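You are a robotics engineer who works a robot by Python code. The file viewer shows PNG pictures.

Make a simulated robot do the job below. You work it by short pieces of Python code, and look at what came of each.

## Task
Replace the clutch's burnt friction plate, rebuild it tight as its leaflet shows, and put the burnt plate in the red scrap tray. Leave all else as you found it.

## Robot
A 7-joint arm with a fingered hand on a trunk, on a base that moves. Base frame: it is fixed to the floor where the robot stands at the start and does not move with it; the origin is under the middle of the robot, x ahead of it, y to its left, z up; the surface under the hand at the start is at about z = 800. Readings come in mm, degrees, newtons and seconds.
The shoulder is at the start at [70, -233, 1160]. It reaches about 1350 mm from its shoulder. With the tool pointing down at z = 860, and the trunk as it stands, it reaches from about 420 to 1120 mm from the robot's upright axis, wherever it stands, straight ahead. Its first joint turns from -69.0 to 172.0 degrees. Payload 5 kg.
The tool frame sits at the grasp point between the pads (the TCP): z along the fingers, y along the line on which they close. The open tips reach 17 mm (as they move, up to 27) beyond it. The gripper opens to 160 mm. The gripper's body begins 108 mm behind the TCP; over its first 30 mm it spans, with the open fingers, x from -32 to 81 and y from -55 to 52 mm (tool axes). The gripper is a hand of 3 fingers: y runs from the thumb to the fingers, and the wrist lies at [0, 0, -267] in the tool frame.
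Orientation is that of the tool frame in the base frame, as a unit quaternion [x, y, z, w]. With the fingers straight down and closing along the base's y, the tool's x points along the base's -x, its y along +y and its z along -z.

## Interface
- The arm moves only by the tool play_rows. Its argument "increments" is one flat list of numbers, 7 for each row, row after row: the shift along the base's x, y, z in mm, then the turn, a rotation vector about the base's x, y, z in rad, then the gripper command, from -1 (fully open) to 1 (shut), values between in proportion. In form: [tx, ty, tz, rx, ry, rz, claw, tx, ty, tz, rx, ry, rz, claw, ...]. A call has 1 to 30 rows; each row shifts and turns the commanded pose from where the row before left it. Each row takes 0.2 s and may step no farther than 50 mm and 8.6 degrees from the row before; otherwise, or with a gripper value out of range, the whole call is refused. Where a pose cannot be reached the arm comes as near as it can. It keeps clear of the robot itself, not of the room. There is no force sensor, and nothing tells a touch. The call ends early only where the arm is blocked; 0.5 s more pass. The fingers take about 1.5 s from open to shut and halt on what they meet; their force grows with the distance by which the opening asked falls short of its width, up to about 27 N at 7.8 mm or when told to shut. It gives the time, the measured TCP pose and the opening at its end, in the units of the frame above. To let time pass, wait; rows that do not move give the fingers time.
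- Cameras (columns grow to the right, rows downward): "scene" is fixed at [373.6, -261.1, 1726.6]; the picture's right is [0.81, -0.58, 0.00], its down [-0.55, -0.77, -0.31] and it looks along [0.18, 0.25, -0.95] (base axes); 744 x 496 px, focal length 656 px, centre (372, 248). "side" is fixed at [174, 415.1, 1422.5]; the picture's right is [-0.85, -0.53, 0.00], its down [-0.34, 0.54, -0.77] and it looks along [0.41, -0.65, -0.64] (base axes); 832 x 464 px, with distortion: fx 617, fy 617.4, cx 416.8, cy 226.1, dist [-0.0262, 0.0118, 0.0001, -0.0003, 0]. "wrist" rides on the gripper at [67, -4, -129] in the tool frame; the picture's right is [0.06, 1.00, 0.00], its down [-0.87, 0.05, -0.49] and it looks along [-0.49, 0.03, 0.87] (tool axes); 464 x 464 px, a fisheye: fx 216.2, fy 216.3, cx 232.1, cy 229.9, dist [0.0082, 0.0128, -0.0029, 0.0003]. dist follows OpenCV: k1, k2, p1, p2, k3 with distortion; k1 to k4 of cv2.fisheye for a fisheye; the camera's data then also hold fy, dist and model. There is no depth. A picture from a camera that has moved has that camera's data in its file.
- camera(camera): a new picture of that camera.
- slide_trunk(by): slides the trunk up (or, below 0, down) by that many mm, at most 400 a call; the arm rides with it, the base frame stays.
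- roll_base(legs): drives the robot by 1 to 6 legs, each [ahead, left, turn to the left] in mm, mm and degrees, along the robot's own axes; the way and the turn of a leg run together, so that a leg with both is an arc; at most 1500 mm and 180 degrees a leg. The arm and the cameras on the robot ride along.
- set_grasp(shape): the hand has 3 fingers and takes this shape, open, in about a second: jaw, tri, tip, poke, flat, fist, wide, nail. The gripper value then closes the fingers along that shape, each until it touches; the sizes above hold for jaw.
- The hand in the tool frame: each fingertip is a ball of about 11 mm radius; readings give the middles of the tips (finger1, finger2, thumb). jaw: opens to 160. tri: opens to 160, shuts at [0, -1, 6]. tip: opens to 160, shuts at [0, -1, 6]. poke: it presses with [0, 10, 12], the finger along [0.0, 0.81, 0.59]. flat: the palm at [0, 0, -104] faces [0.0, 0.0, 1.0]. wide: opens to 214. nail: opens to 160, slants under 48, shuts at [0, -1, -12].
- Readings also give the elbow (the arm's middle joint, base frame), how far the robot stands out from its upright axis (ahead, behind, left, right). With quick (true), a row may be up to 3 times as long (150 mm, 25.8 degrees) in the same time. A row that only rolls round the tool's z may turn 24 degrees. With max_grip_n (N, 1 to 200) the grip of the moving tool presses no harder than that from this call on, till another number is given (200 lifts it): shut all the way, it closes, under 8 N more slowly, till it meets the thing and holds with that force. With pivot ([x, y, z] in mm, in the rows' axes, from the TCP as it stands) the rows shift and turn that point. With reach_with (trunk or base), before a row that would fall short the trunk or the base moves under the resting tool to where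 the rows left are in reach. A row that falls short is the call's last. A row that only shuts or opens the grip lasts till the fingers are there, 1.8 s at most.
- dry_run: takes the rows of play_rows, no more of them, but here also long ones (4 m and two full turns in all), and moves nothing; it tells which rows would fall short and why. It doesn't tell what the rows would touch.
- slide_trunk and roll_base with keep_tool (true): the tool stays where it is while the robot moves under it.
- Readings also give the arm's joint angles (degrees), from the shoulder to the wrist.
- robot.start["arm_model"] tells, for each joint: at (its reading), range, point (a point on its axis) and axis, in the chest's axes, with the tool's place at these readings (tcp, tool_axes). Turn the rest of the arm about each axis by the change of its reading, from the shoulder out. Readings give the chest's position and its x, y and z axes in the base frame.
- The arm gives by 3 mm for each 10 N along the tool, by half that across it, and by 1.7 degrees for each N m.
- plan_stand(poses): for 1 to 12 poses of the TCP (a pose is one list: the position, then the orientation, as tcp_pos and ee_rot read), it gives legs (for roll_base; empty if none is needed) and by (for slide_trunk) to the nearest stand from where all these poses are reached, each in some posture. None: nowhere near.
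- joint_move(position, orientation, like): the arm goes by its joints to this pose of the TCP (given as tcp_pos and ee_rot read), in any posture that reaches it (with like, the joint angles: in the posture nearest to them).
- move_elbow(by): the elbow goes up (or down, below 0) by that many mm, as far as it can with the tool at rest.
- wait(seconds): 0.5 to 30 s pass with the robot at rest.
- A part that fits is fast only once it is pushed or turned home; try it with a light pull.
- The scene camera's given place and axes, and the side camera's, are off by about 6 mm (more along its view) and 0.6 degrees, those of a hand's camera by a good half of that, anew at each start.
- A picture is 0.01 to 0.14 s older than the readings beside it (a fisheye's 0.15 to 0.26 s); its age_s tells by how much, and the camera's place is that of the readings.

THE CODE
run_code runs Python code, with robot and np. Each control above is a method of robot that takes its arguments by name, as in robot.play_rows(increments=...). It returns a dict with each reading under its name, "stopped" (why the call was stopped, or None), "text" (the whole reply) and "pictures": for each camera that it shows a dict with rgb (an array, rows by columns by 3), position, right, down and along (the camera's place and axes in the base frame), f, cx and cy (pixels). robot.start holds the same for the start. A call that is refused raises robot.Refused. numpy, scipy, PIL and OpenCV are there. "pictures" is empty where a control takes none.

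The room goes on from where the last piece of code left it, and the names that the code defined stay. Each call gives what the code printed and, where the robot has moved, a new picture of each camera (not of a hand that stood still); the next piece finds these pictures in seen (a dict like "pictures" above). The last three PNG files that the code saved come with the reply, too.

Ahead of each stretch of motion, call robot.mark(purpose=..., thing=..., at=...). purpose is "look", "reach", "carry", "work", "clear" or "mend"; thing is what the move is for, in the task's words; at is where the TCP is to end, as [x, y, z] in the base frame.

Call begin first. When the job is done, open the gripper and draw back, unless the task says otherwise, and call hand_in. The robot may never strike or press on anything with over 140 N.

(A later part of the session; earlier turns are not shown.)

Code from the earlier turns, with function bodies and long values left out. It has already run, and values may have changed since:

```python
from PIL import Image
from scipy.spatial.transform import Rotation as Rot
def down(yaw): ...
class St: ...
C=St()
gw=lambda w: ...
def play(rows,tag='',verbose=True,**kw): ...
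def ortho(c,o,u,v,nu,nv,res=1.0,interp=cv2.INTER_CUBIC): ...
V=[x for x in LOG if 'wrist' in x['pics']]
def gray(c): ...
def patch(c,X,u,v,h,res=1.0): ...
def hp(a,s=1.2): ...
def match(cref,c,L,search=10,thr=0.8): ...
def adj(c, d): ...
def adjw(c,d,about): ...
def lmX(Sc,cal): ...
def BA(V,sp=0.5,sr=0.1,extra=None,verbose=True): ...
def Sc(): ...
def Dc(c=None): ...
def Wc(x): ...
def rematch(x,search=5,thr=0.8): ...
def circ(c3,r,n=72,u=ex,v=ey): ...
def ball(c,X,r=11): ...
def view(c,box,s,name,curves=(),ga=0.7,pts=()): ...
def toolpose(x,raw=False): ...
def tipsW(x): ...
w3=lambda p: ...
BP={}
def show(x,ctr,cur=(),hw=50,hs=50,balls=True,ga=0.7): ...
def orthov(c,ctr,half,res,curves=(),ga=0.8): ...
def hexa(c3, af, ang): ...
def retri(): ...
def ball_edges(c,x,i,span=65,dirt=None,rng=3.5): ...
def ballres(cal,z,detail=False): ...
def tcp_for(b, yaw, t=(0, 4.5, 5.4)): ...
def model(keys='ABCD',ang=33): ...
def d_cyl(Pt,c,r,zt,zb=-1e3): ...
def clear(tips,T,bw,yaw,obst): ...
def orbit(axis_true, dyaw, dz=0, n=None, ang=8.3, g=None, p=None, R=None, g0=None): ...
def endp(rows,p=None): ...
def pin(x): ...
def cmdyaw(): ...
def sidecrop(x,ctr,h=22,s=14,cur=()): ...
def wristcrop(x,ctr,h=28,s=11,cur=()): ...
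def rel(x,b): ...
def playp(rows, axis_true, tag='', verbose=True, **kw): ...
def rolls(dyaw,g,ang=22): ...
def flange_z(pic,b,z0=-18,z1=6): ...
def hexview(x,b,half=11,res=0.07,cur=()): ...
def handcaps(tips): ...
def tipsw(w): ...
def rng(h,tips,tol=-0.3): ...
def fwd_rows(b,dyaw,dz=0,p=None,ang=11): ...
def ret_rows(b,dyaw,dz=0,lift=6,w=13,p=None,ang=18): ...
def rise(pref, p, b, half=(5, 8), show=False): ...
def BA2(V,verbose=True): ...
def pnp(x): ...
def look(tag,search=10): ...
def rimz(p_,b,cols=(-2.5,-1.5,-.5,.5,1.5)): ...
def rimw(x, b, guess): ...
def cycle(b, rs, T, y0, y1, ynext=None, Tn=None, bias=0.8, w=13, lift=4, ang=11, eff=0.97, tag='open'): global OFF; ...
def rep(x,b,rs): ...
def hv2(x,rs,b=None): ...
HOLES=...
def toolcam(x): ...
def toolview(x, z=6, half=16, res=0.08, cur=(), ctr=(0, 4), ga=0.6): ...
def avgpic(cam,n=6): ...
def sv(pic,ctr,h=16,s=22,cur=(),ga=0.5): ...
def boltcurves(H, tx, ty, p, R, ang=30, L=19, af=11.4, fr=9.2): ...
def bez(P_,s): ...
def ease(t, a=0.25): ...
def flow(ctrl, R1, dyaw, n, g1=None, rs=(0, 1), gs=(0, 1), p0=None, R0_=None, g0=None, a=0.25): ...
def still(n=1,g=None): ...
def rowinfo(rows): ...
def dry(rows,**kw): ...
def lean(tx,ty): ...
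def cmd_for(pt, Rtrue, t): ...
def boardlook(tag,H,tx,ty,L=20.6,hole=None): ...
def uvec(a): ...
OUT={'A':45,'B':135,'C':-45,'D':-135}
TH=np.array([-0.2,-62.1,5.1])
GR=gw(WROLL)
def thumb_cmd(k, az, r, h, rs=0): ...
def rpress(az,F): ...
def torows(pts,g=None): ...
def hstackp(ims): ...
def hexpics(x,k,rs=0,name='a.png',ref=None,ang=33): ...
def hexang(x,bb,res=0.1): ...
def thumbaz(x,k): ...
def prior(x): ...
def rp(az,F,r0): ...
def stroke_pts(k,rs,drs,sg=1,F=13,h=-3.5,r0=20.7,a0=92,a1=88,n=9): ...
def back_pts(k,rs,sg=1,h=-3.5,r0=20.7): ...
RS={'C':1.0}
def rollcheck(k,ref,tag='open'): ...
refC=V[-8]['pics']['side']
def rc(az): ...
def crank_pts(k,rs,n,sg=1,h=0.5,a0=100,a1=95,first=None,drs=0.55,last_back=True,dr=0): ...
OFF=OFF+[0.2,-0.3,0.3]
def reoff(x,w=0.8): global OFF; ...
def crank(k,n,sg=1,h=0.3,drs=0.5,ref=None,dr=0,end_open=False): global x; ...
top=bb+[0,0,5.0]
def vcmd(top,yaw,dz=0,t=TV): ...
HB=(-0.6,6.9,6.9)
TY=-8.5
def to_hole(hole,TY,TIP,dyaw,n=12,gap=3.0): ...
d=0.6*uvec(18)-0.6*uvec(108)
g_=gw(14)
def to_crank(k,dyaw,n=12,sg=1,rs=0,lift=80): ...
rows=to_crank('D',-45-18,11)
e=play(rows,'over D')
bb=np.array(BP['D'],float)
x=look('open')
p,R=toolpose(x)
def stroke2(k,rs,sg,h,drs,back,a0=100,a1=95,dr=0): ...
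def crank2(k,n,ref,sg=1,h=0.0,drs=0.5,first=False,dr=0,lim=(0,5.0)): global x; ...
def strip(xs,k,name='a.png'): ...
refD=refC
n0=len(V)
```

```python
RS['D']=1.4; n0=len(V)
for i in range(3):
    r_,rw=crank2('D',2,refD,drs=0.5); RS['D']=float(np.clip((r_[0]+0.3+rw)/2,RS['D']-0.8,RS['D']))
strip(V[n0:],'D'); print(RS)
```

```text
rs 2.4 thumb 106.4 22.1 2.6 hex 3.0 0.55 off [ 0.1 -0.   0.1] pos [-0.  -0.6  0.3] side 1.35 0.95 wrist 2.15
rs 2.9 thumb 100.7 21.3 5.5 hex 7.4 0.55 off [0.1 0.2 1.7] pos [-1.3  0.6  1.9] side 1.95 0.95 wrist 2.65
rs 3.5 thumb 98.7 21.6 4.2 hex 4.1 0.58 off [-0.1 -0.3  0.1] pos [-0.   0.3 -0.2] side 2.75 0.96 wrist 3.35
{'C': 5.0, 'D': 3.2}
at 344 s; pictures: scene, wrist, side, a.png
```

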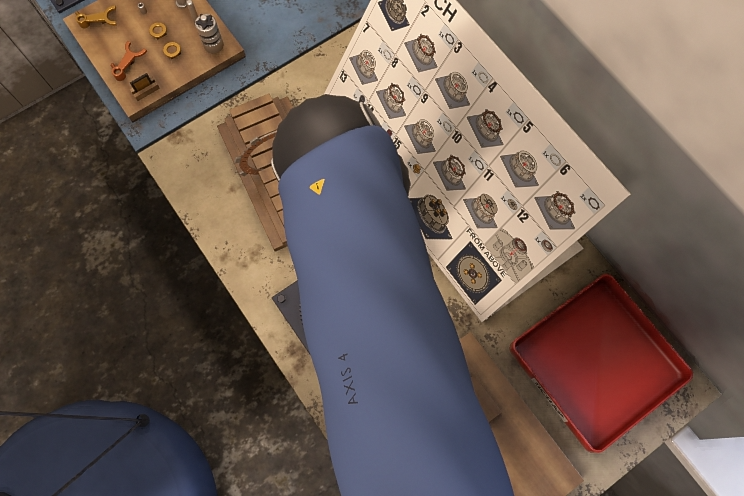

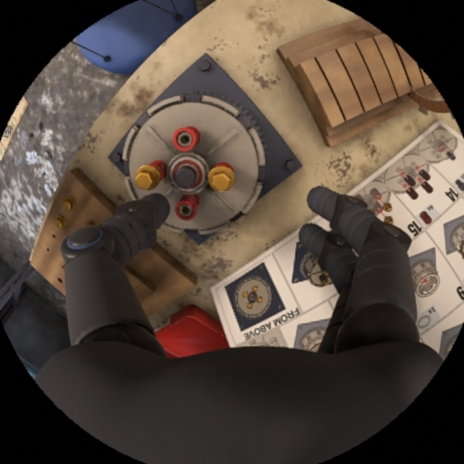

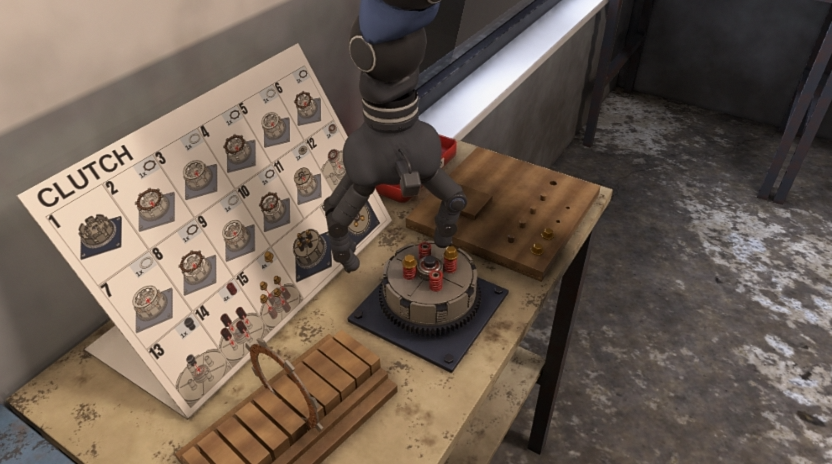

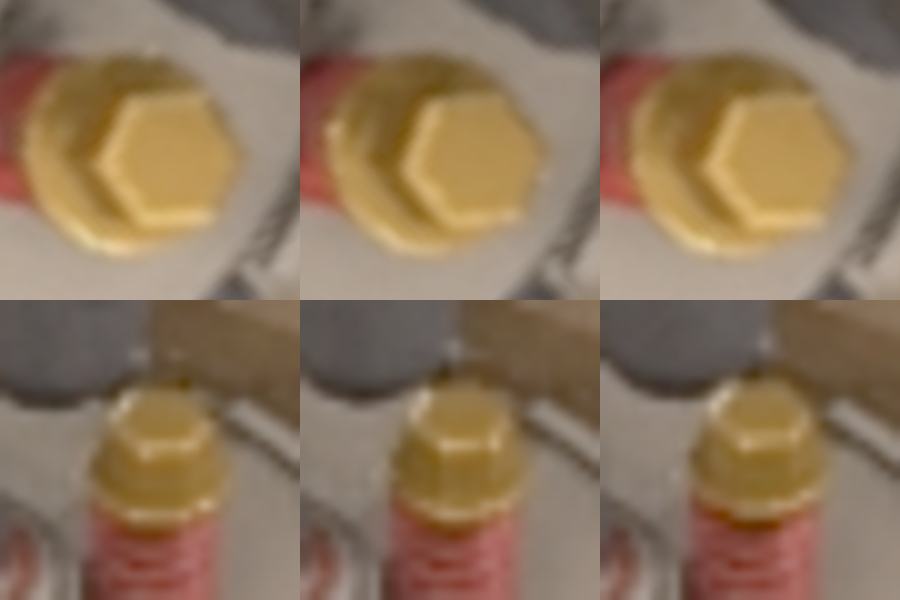

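```python
n0=len(V); RS['D']=3.1
for i in range(3):
    r_,rw=crank2('D',2,refD,drs=0.36)
    if r_[0]>=4.8: break
strip(V[n0:],'D'); print(RS)
```

```text
rs 3.8 thumb 102.0 22.1 2.6 hex 5.0 0.58 off [ 0.1  0.1 -0.8] pos [0.4 1.7 0.2] side 3.5 0.95 wrist 4.02
rs 4.5 thumb 104.2 24.3 2.9 hex 13.9 0.5 off [ 2.6 -0.9 -1. ] pos [ 1.1 -0.7 -1.4] side 3.95 0.94 wrist 4.49
rs 5.0 thumb 100.8 20.2 5.1 hex 42.9 0.48 off [-1.3  1.2 -0.6] pos [-2.3  1.9 -0.8] side 4.05 0.93 wrist 4.55
{'C': 5.0, 'D': 5.0}
at 365 s; pictures: scene, wrist, side, a.png
```

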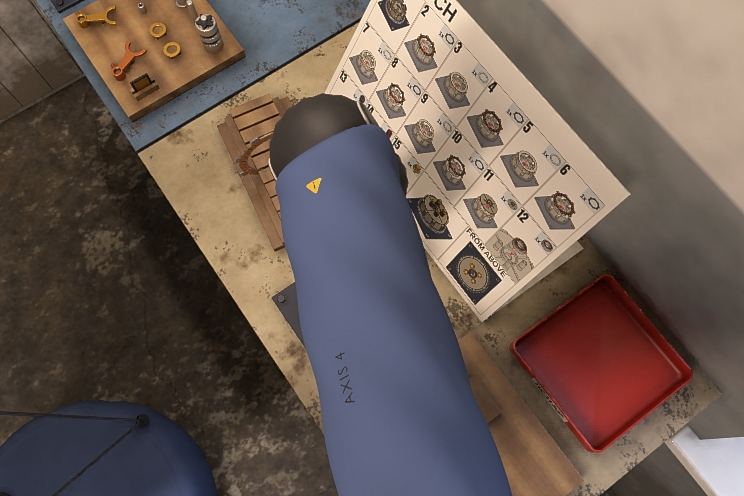

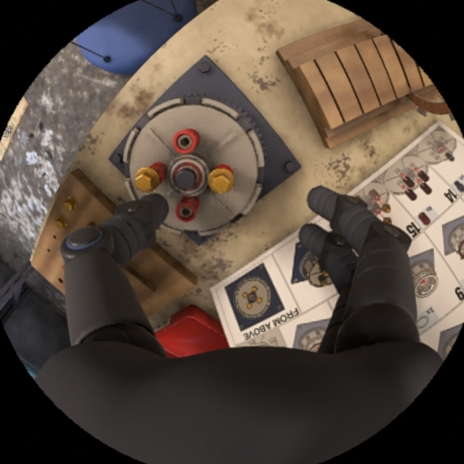

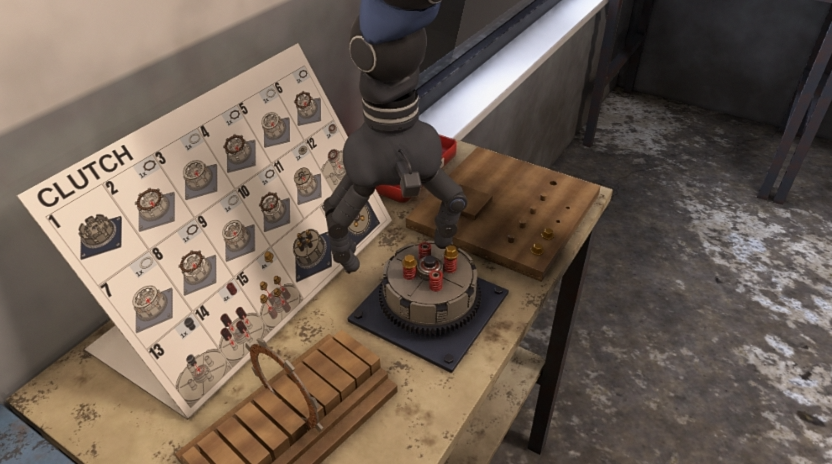

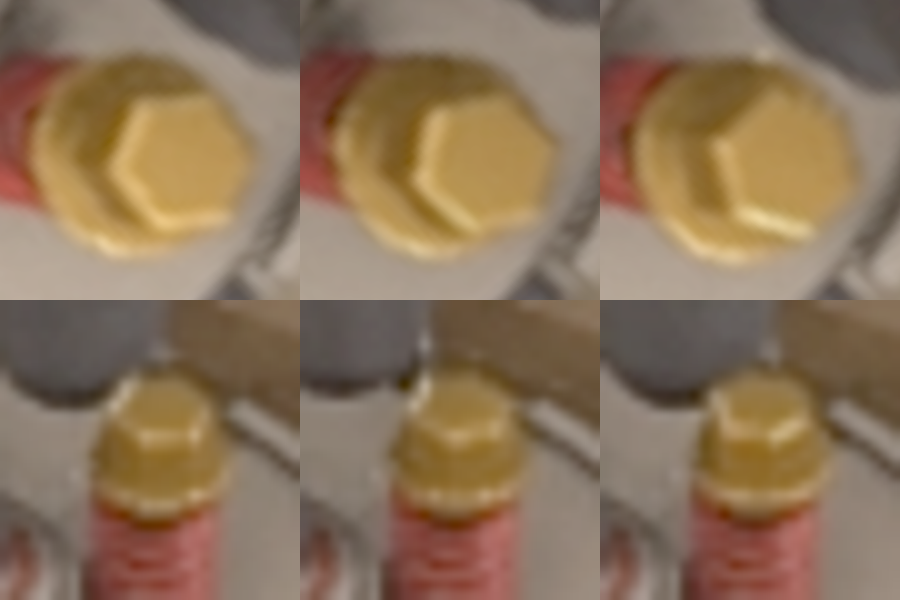

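```python
def vgrab(k,ang,yaw0,rs=4.8,force=3.0):
    # from the thumb stroke's end to the three-tip grip; ang: a flat's normal
    global x,top
    top=np.array(BP[k],float)+[0,0,rs]
    yaw=yaw0+((ang+90-yaw0+30)%60-30)
    p1,R1=vcmd(top,yaw,10)
    robot.mark(purpose='reach',thing='clutch bolt',at=list(map(float,p1+OFF-[0,0,10])))
    rows=flow([C.p+[0,0,30],p1+[0,0,16],p1],R1,yaw-yaw0,7,g1=gw(12),gs=(0.15,0.9))+still(2,gw(12))
    e=play(rows,'over',verbose=False)
    x=look('open'); print('off',toolpose(x)[0]-C.p-OFF,'hex',*hexang(x,top),'rel',rel(x,top)); reoff(x,1.0)
    Image.fromarray(toolview(x,16.8,16,0.06,[hexa(rel(x,top),11,90)])).save('b.png')
    p1,R1=vcmd(top,yaw,0)
    e=play(flow([p1],R1,0,3,g1=gw(9),a=0.34),'down',verbose=False)
    e=play(still(5,1),'shut',max_grip_n=force)
    x=look('pull'); print('off',toolpose(x)[0]-C.p-OFF,'rel',rel(x,top))
    return yaw
yaw=vgrab('D',42.9,-45); xg=x
Image.fromarray(hstackp([toolview(x,6.8,16,0.06),sv(x['pics']['side'],top-[0,0,5],18,15)])).save('a.png')
```

```text
off [-1.16 -0.81 -0.49] hex 48.2 0.21 rel [-0.15  6.06 16.29]
shut t 370.5 pos [447.4 -96.1 907.8] err [ 0.91  0.2  -1.66] rerr [-0.2   0.27  0.7 ] yaw -47.0 w 0.5 
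   tips [[14.8, 8.4, 6.5], [-14.9, 8.5, 6.2], [0.0, -13.2, 5.4]] q [ 119.5   29.4 -115.2  116.7  -70.2   18.1  132.2]
off [0.21 0.71 0.5 ] rel [-0.35  3.99  7.29]
at 371 s; pictures: scene, wrist, side, b.png, a.png
```

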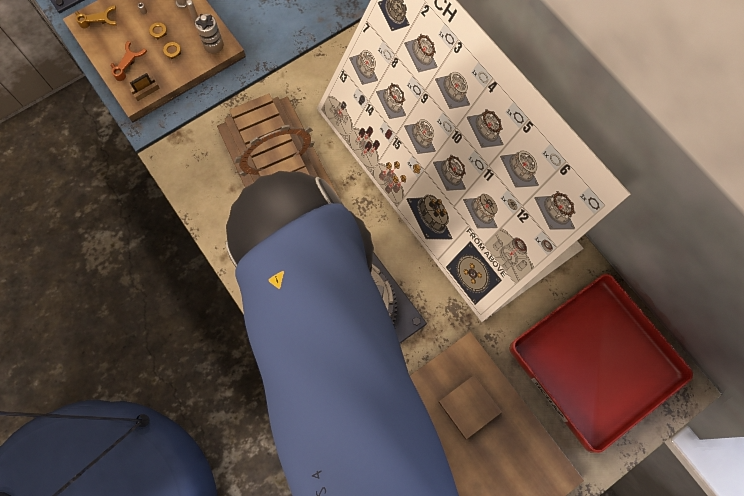

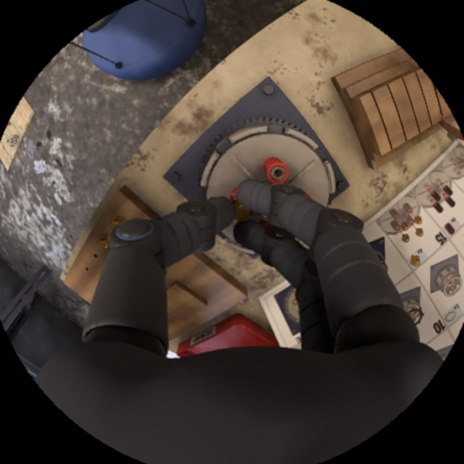

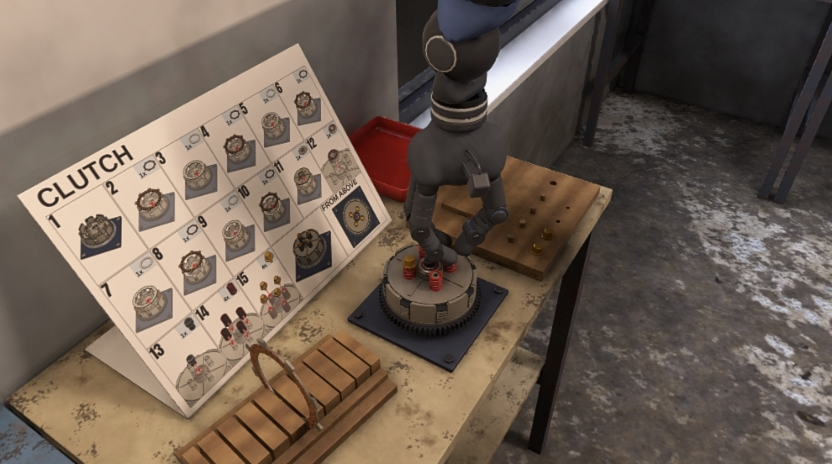

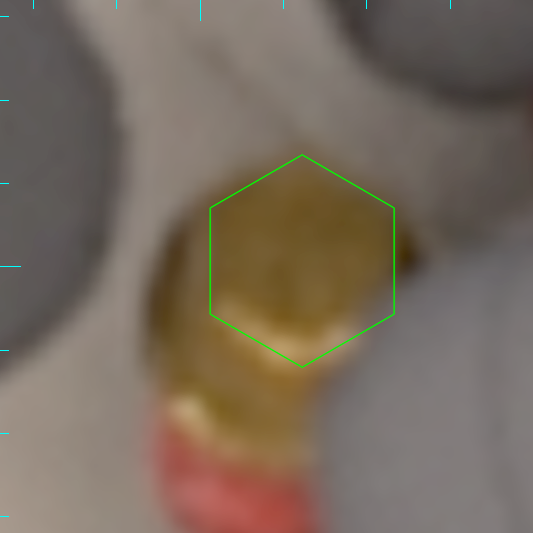

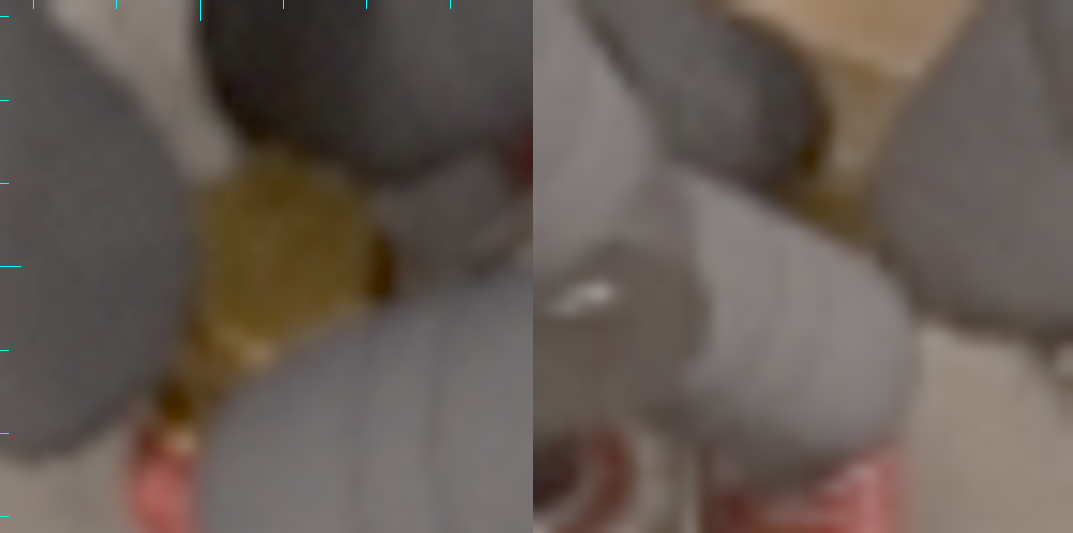

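```python
def vlift():
    global x
    robot.mark(purpose='carry',thing='clutch bolt',at=list(map(float,C.p+OFF+[0,0,21])))
    rows=still(1,1)
    for dz,dy in ((1.5,4),(2.5,4),(3,2),(4,0),(6,0),(4,0)):
        rows+=orbit(top,dy,dz,n=1,p=endp(rows),g=1)
    e=play(rows+still(2),'up')
    x=look('pull'); p,R=toolpose(x); print('off',p-C.p-OFF)
def boltfit(x,H,tys=(-3,-9,-15),tx=0):
    sa=avgpic('side',6); wa=avgpic('wrist',6); xa=dict(x); xa['pics']=dict(x['pics']); xa['pics']['wrist']=wa
    p,R=toolpose(x); c_=p+R@[0,5,20]; ims=[sv(sa,c_,13,15)]; im2=[toolview(xa,H[2],14,28/390.,ga=0.5)]
    for ty in tys:
        ims.append(sv(sa,c_,13,15,boltcurves(H,tx,ty,p,R,90,L=20)))
        im2.append(toolview(xa,H[2],14,28/390.,boltcurves(H,tx,ty,np.zeros(3),np.eye(3),90,L=20),ga=0.5))
    a_=hstackp(ims); b_=hstackp(im2); w_=min(a_.shape[1],b_.shape[1])
    Image.fromarray(np.vstack([a_[:,:w_],b_[:,:w_]])).save('a.png')
vlift(); boltfit(x,(-0.5,5.5,7.3),(0,-5,-10))
```

```text
up t 372.5 pos [450.5 -96.3 928.2] err [ 3.42  0.54 -2.26] rerr [-0.42  0.07  0.64] yaw -37.1 w 0.0 
   tips [[15.2, 8.0, 5.5], [-15.1, 8.2, 6.3], [0.0, -11.7, 4.7]] q [ 121.1   29.5 -114.6  116.5  -71.    19.9  121.9]
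off [0.87 0.77 0.93]
at 373 s; pictures: scene, wrist, side, a.png
```

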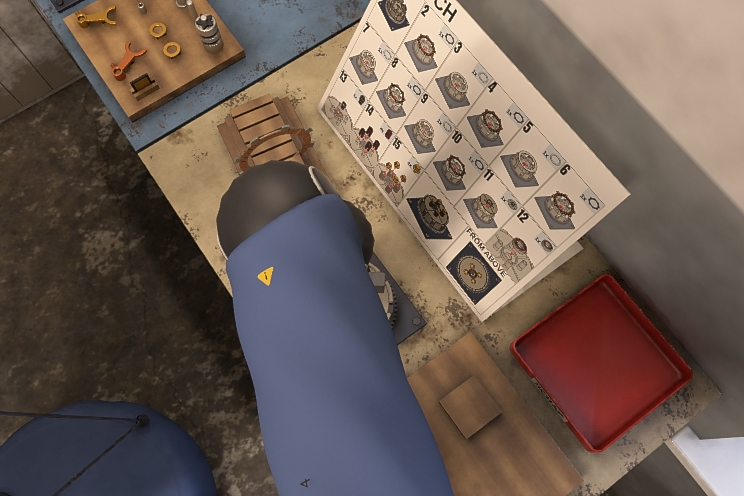

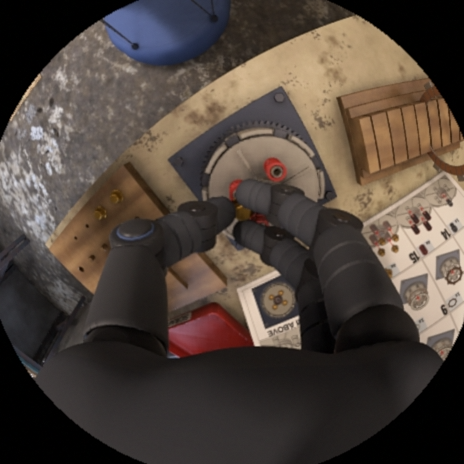

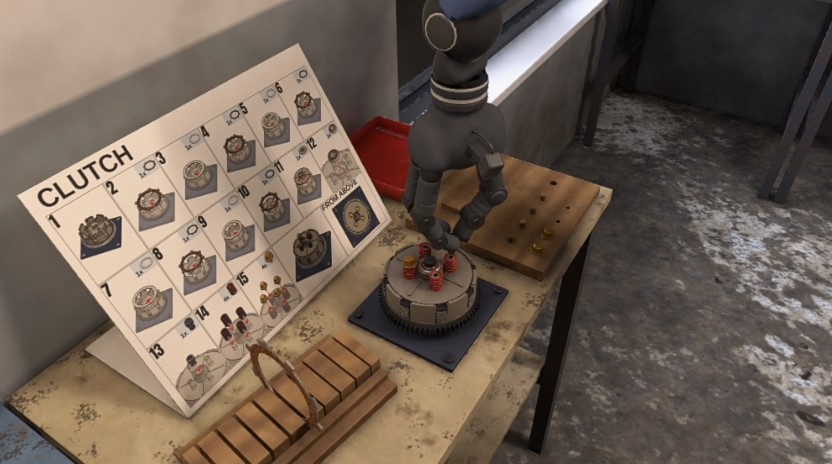

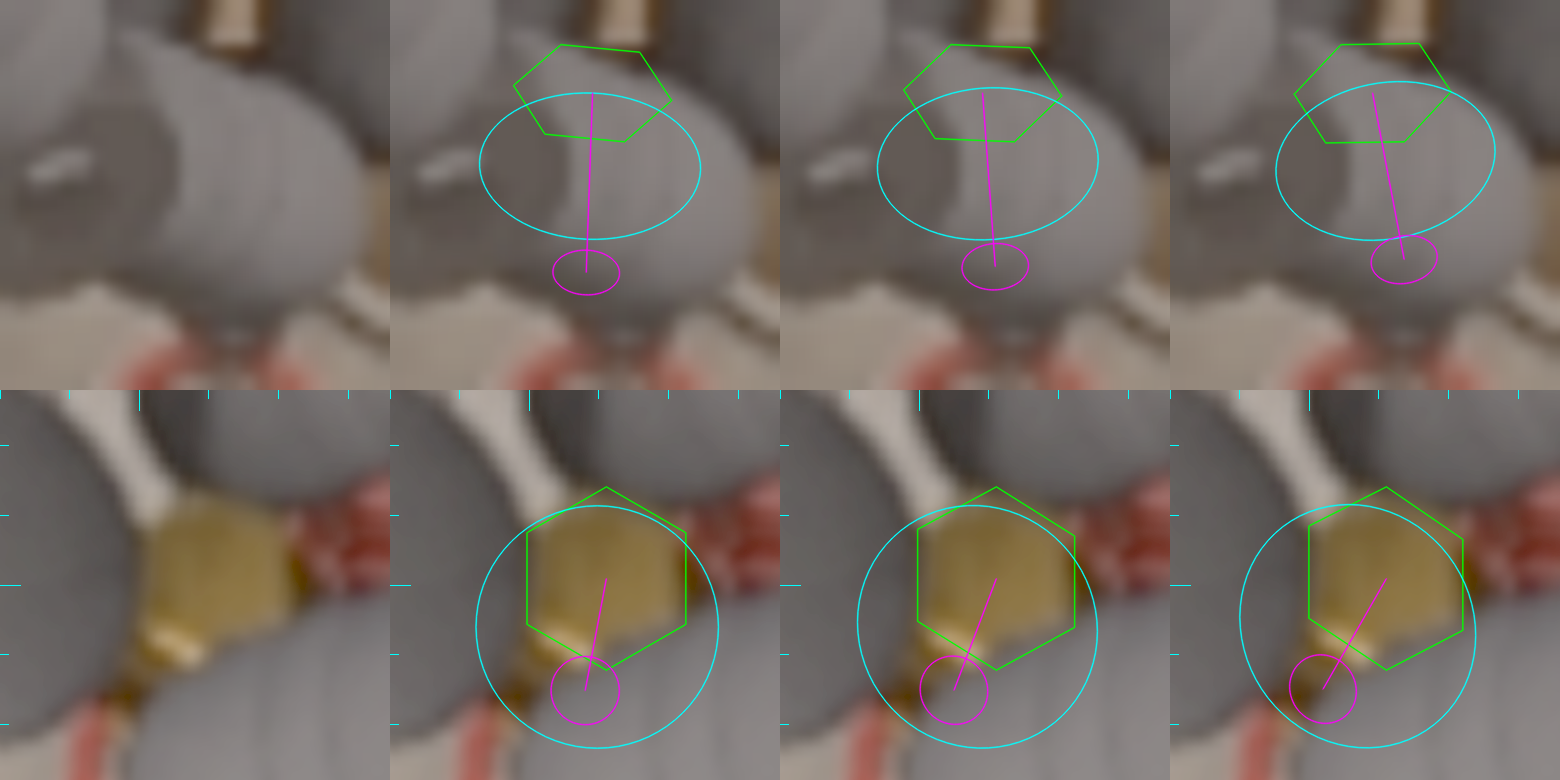

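```python
reoff(x); RERR=Rot.from_rotvec(np.radians([0.05,-0.05,0.65])).as_matrix()
HB=(-0.4,5.7,7.2); TY=-4.0; TIP=np.array(HB)+lean(0,TY)@[0,0,20]
rows=to_hole(HOLES[2],TY,TIP,18+37,n=13)
e=play(rows,'over hole')
x=boardlook('open',HB,0,TY,L=20,hole=HOLES[2])
```

```text
15 rows, max step 28.9 mm, 5.6 deg
[[446.0, -101.0, 931.0], [442.0, -114.0, 933.0], [436.0, -135.0, 936.0], [428.0, -162.0, 937.0], [420.0, -190.0, 937.0], [411.0, -218.0, 935.0], [403.0, -245.0, 931.0], [396.0, -272.0, 923.0], [389.0, -297.0, 911.0], [384.0, -315.0, 889.0], [383.0, -321.0, 868.0], [383.0, -321.0, 855.0], [383.0, -321.0, 850.0], [383.0, -321.0, 850.0], [383.0, -321.0, 850.0]]
over hole t 375.6 pos [ 384.8 -320.2  850.7] err [2.25 1.02 0.44] rerr [-0.11 -0.13  0.61] yaw 18.0 w 0.0 
   tips [[15.2, 8.0, 5.5], [-15.1, 8.2, 6.3], [0.3, -10.7, 4.5]] q [ 124.4   54.8 -128.   125.7  -69.1   12.6   48.9]
pnp [ 384.07 -320.94  851.4 ] 16 off [1.52 0.27 1.15] pos-C [2.25 1.02 0.44] tips [[15.2, 8.0, 5.5], [-15.1, 8.2, 6.3], [0.3, -10.7, 4.5]]
tip [ 382.55 -315.04  824.59]
at 376 s; pictures: scene, wrist, side, a.png
```

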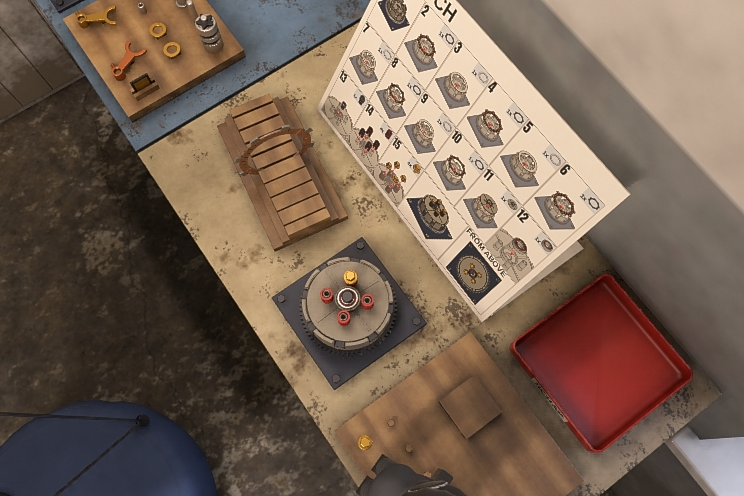

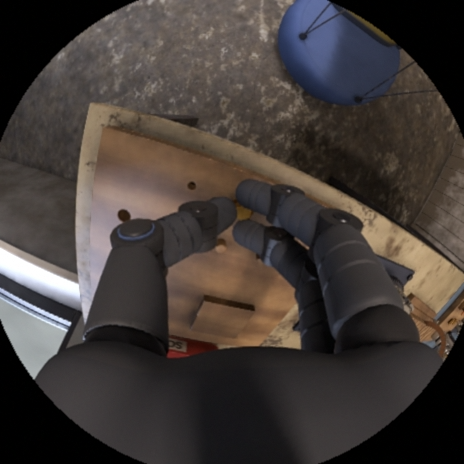

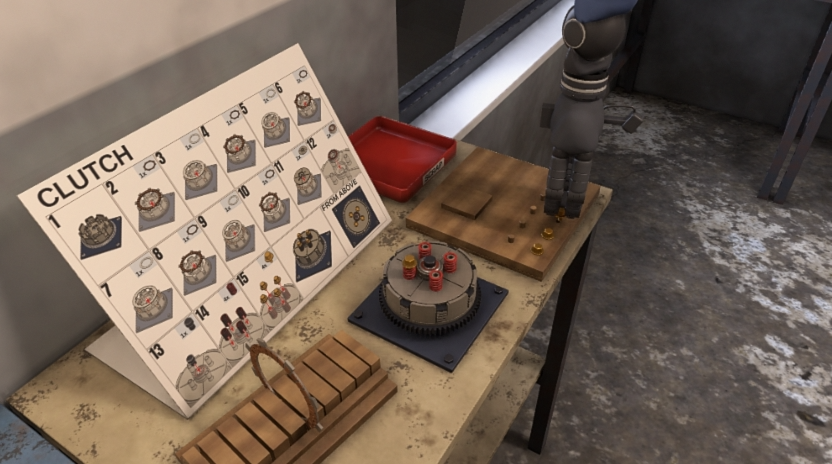

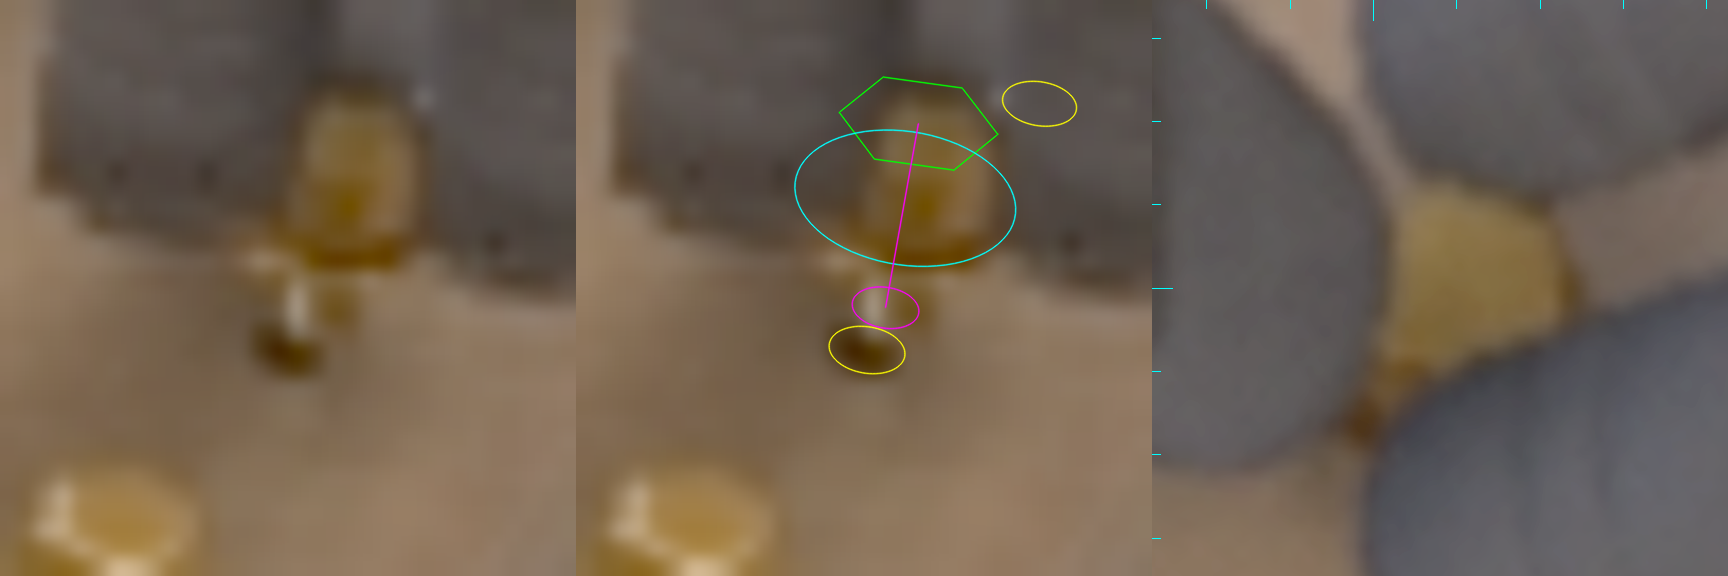

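```python
reoff(x,1.0)
d=np.array([2.0,0.28,0])-0.3*uvec(108)
e=play([[d[0],d[1],-1.5,0,0,0,1],[0,0,-1.7,0,0,0,1],[0,0,-2,0,0,0,1],[0,0,-2,0,0,0,1]]+still(2),'in')
x=boardlook('pull',HB,0,TY,L=20,hole=HOLES[2]); print(toolpose(x)[0]-C.p-OFF)
```

```text
in t 376.9 pos [ 386.3 -319.7  842.3] err [ 1.66  1.52 -0.76] rerr [-0.13 -0.01  0.62] yaw 18.0 w 0.0 
   tips [[15.2, 8.0, 5.5], [-15.1, 8.2, 6.3], [0.3, -10.7, 4.5]] q [ 123.3   54.7 -128.   125.4  -68.6   11.8   48.8]
pnp [ 385.96 -320.68  841.33] 14 off [ 1.32  0.55 -1.73] pos-C [ 1.66  1.52 -0.76] tips [[15.2, 8.0, 5.5], [-15.1, 8.2, 6.3], [0.3, -10.7, 4.5]]
tip [ 384.44 -314.76  814.52]
[-0.2   0.27 -2.87]
at 377 s; pictures: scene, wrist, side, a.png
```

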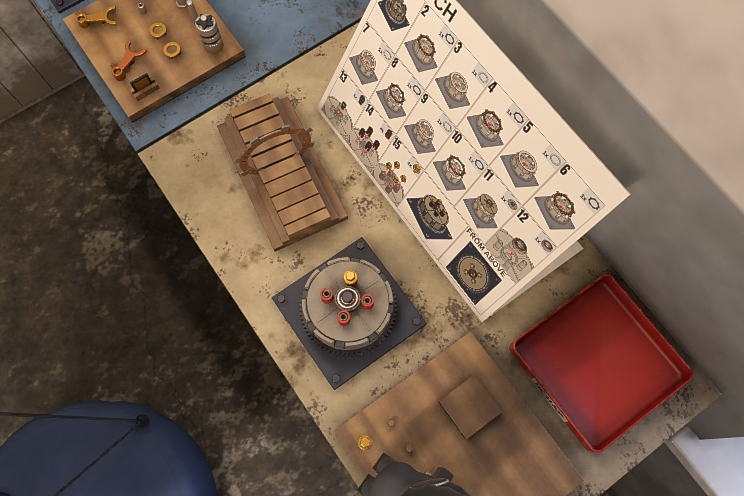

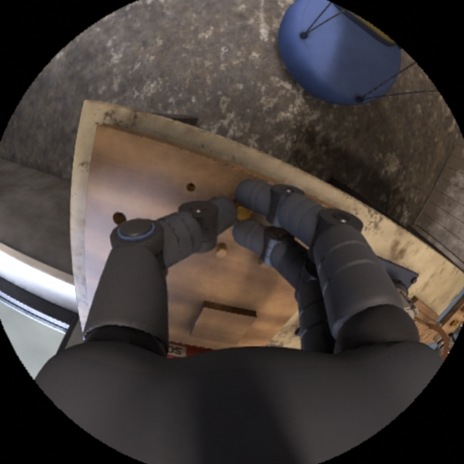

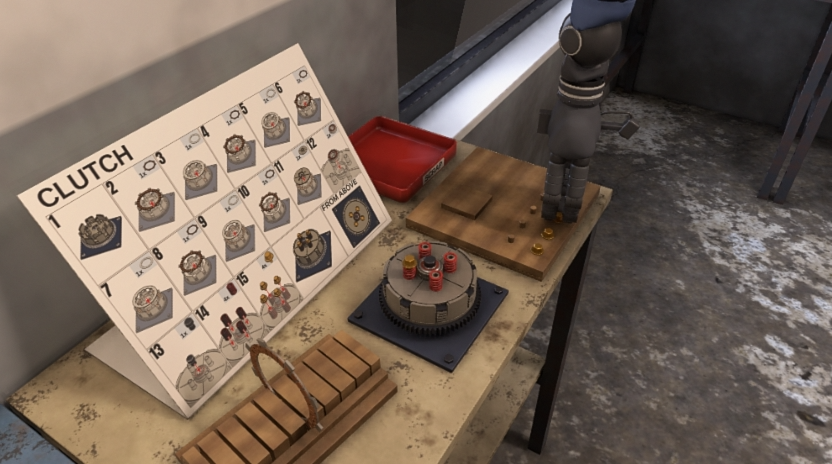

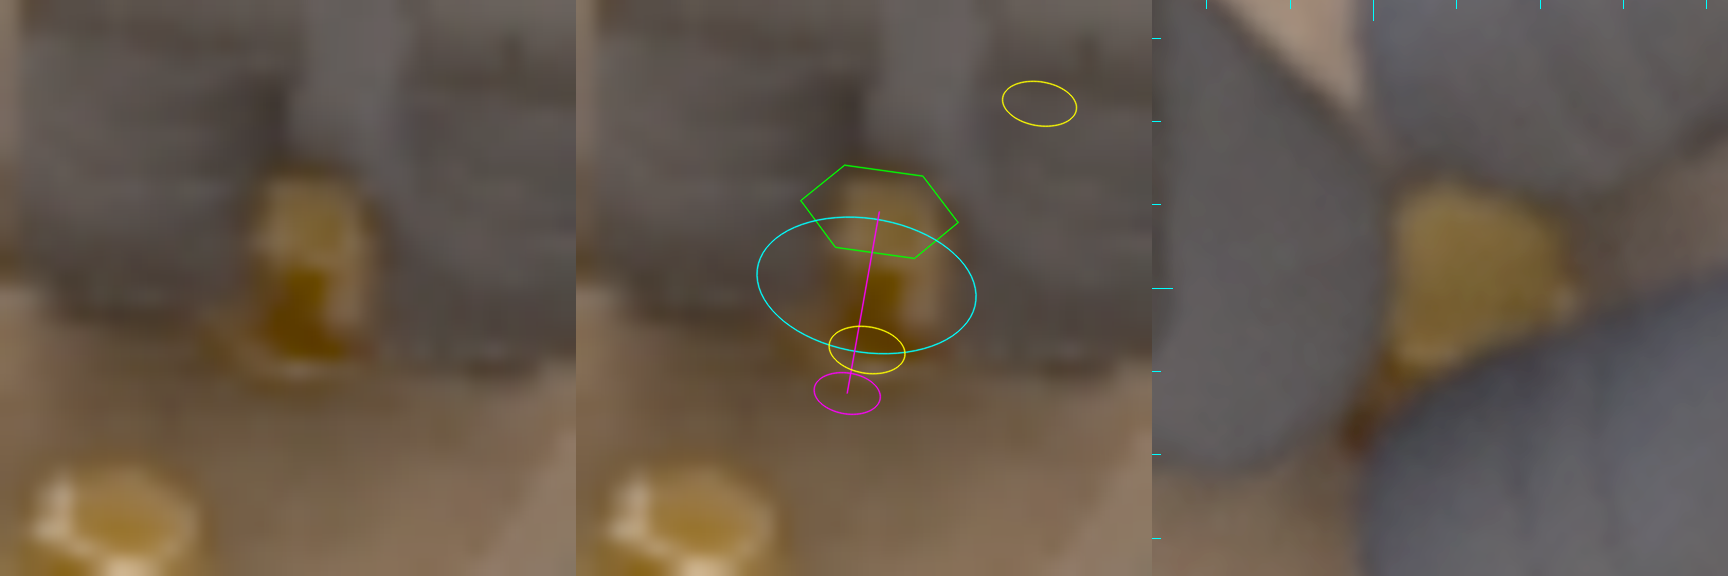

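```python
reoff(x,0.8)
robot.mark(purpose='clear',thing='clutch bolt',at=[386,-320.7,857])
g_=gw(14); e=play([[0,0,0,0,0,0,g_],[0,0,5,0,0,0,g_],[0,0,11,0,0,0,g_]],'off',verbose=False,max_grip_n=200)
rows=to_crank('A',135-18,14)
e=play(rows,'over A',quick=True)
bb=np.array(BP['A'],float)
x=look('open'); p,R=toolpose(x); print('off',p-C.p-OFF,len(x['obs']),np.degrees(Rot.from_matrix(R@C.R.T).as_rotvec()),'thumb',thumbaz(x,'A'))
show(x,bb,model('A'),hw=70,hs=100)
```

```text
16 rows, max step 24.5 mm, 11.3 deg
[[385.0, -321.0, 863.0], [385.0, -320.0, 873.0], [387.0, -314.0, 889.0], [393.0, -299.0, 907.0], [399.0, -280.0, 920.0], [407.0, -259.0, 930.0], [415.0, -236.0, 936.0], [423.0, -213.0, 939.0], [431.0, -190.0, 939.0], [440.0, -167.0, 937.0], [447.0, -146.0, 932.0], [453.0, -130.0, 926.0], [456.0, -121.0, 921.0], [457.0, -118.0, 920.0], [457.0, -118.0, 920.0], [457.0, -118.0, 920.0]]
over A t 381.6 pos [ 460.3 -116.8  918.9] err [ 3.17  1.66 -0.74] rerr [0.03 0.21 0.73] yaw 135.1 w 97.2 
   tips [[14.8, 59.7, 7.1], [-14.5, 60.2, 7.0], [-0.1, -62.0, 5.1]] q [ 126.4   28.5 -124.4  116.3  -62.5   21.6  -51.3]
off [ 1.3   0.06 -0.29] 50 [0.11 0.25 0.67] thumb (np.float64(-97.5), np.float64(22.8), np.float64(16.5))
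at 382 s; pictures: scene, wrist, side, a.png, b.png
```

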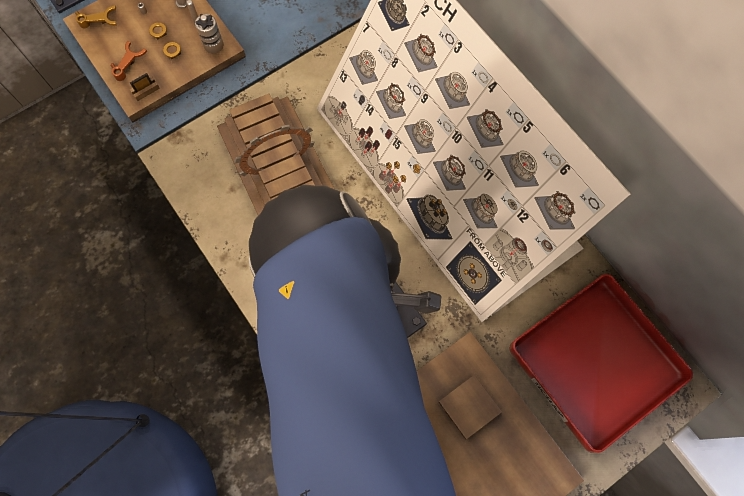

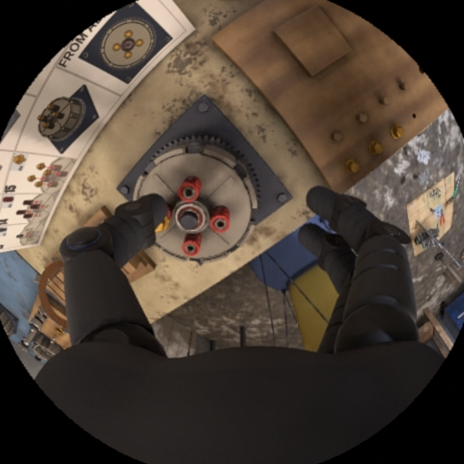

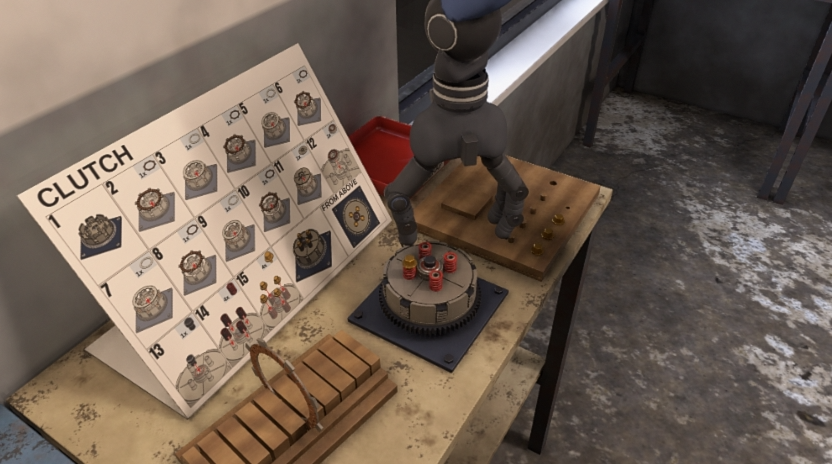

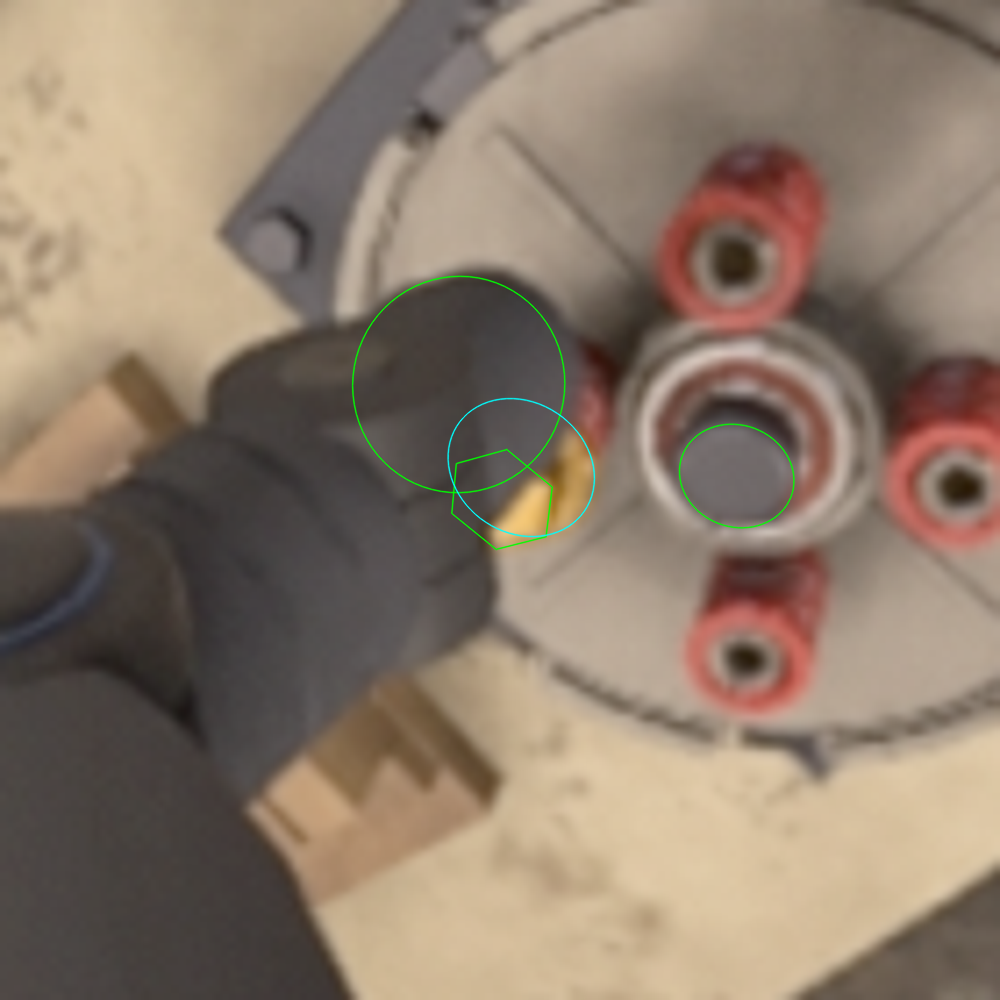

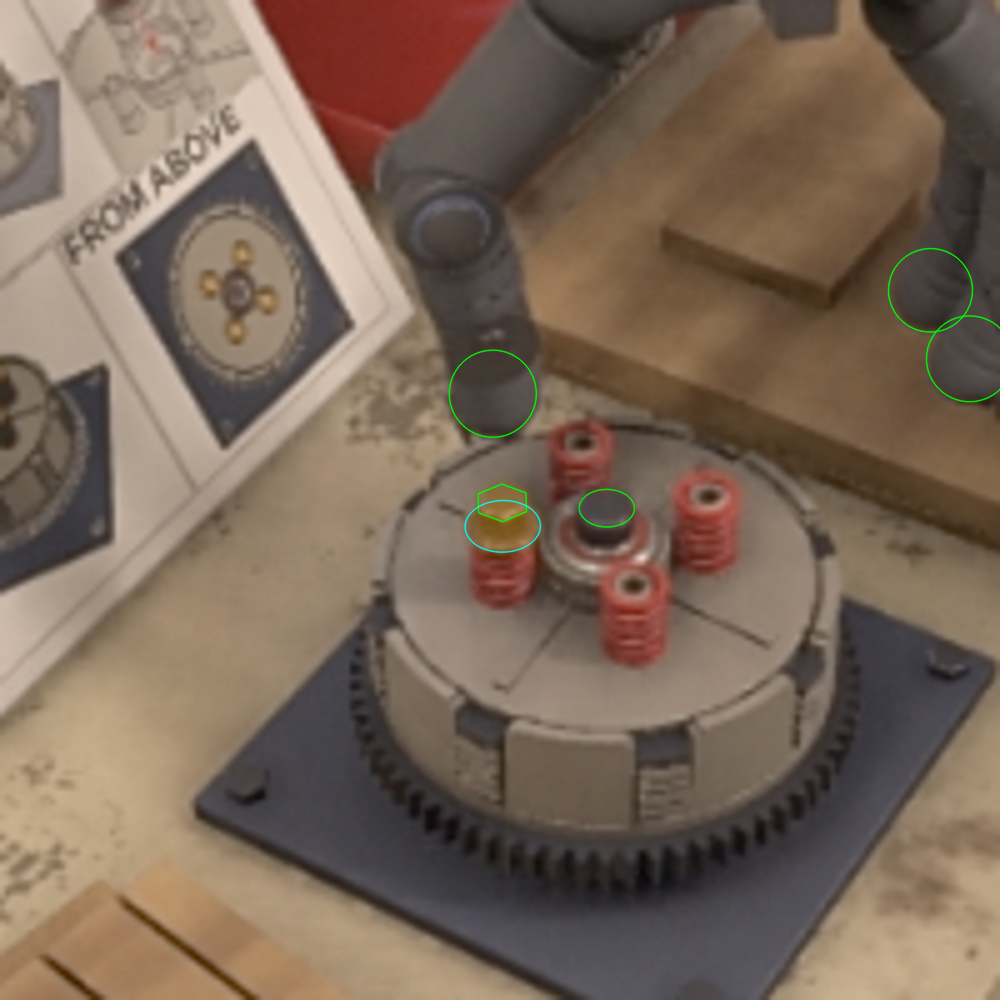

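```python
reoff(x); RERR=R@C.R.T; RS['A']=0.0
robot.mark(purpose='work',thing='clutch bolt',at=list(map(float,thumb_cmd('A',98,22,1,4)+OFF)))
n0=len(V)
_s2=stroke2
def stroke2(k,rs,sg,h,drs,back,a0=100,a1=102,dr=0): return _s2(k,rs,sg,h,drs,back,a0,a1,dr)
for i in range(3):
    r_,rw=crank2('A',2,refC,first=(i==0),dr=-0.8,drs=0.4,h=0.3)
strip(V[n0:],'A')
```

```text
rs 0.8 thumb 110.2 21.3 1.7 hex 6.4 0.52 off [ 0.4 -0.4  0. ] pos [-1.1 -0.3 -1.7] side -0.55 0.94 wrist 0.15
rs 1.6 thumb 107.7 21.6 2.3 hex 8.5 0.46 off [ 0.7  0.  -1. ] pos [-1.3 -0.9 -2.3] side -0.4 0.89 wrist 2.15
rs 2.4 thumb 105.6 22.5 2.9 hex 7.8 0.53 off [-0.6  0.4 -0.5] pos [-2.3 -0.6 -1.3] side 0.45 0.87 wrist 2.25
at 402 s; pictures: scene, wrist, side, a.png
```

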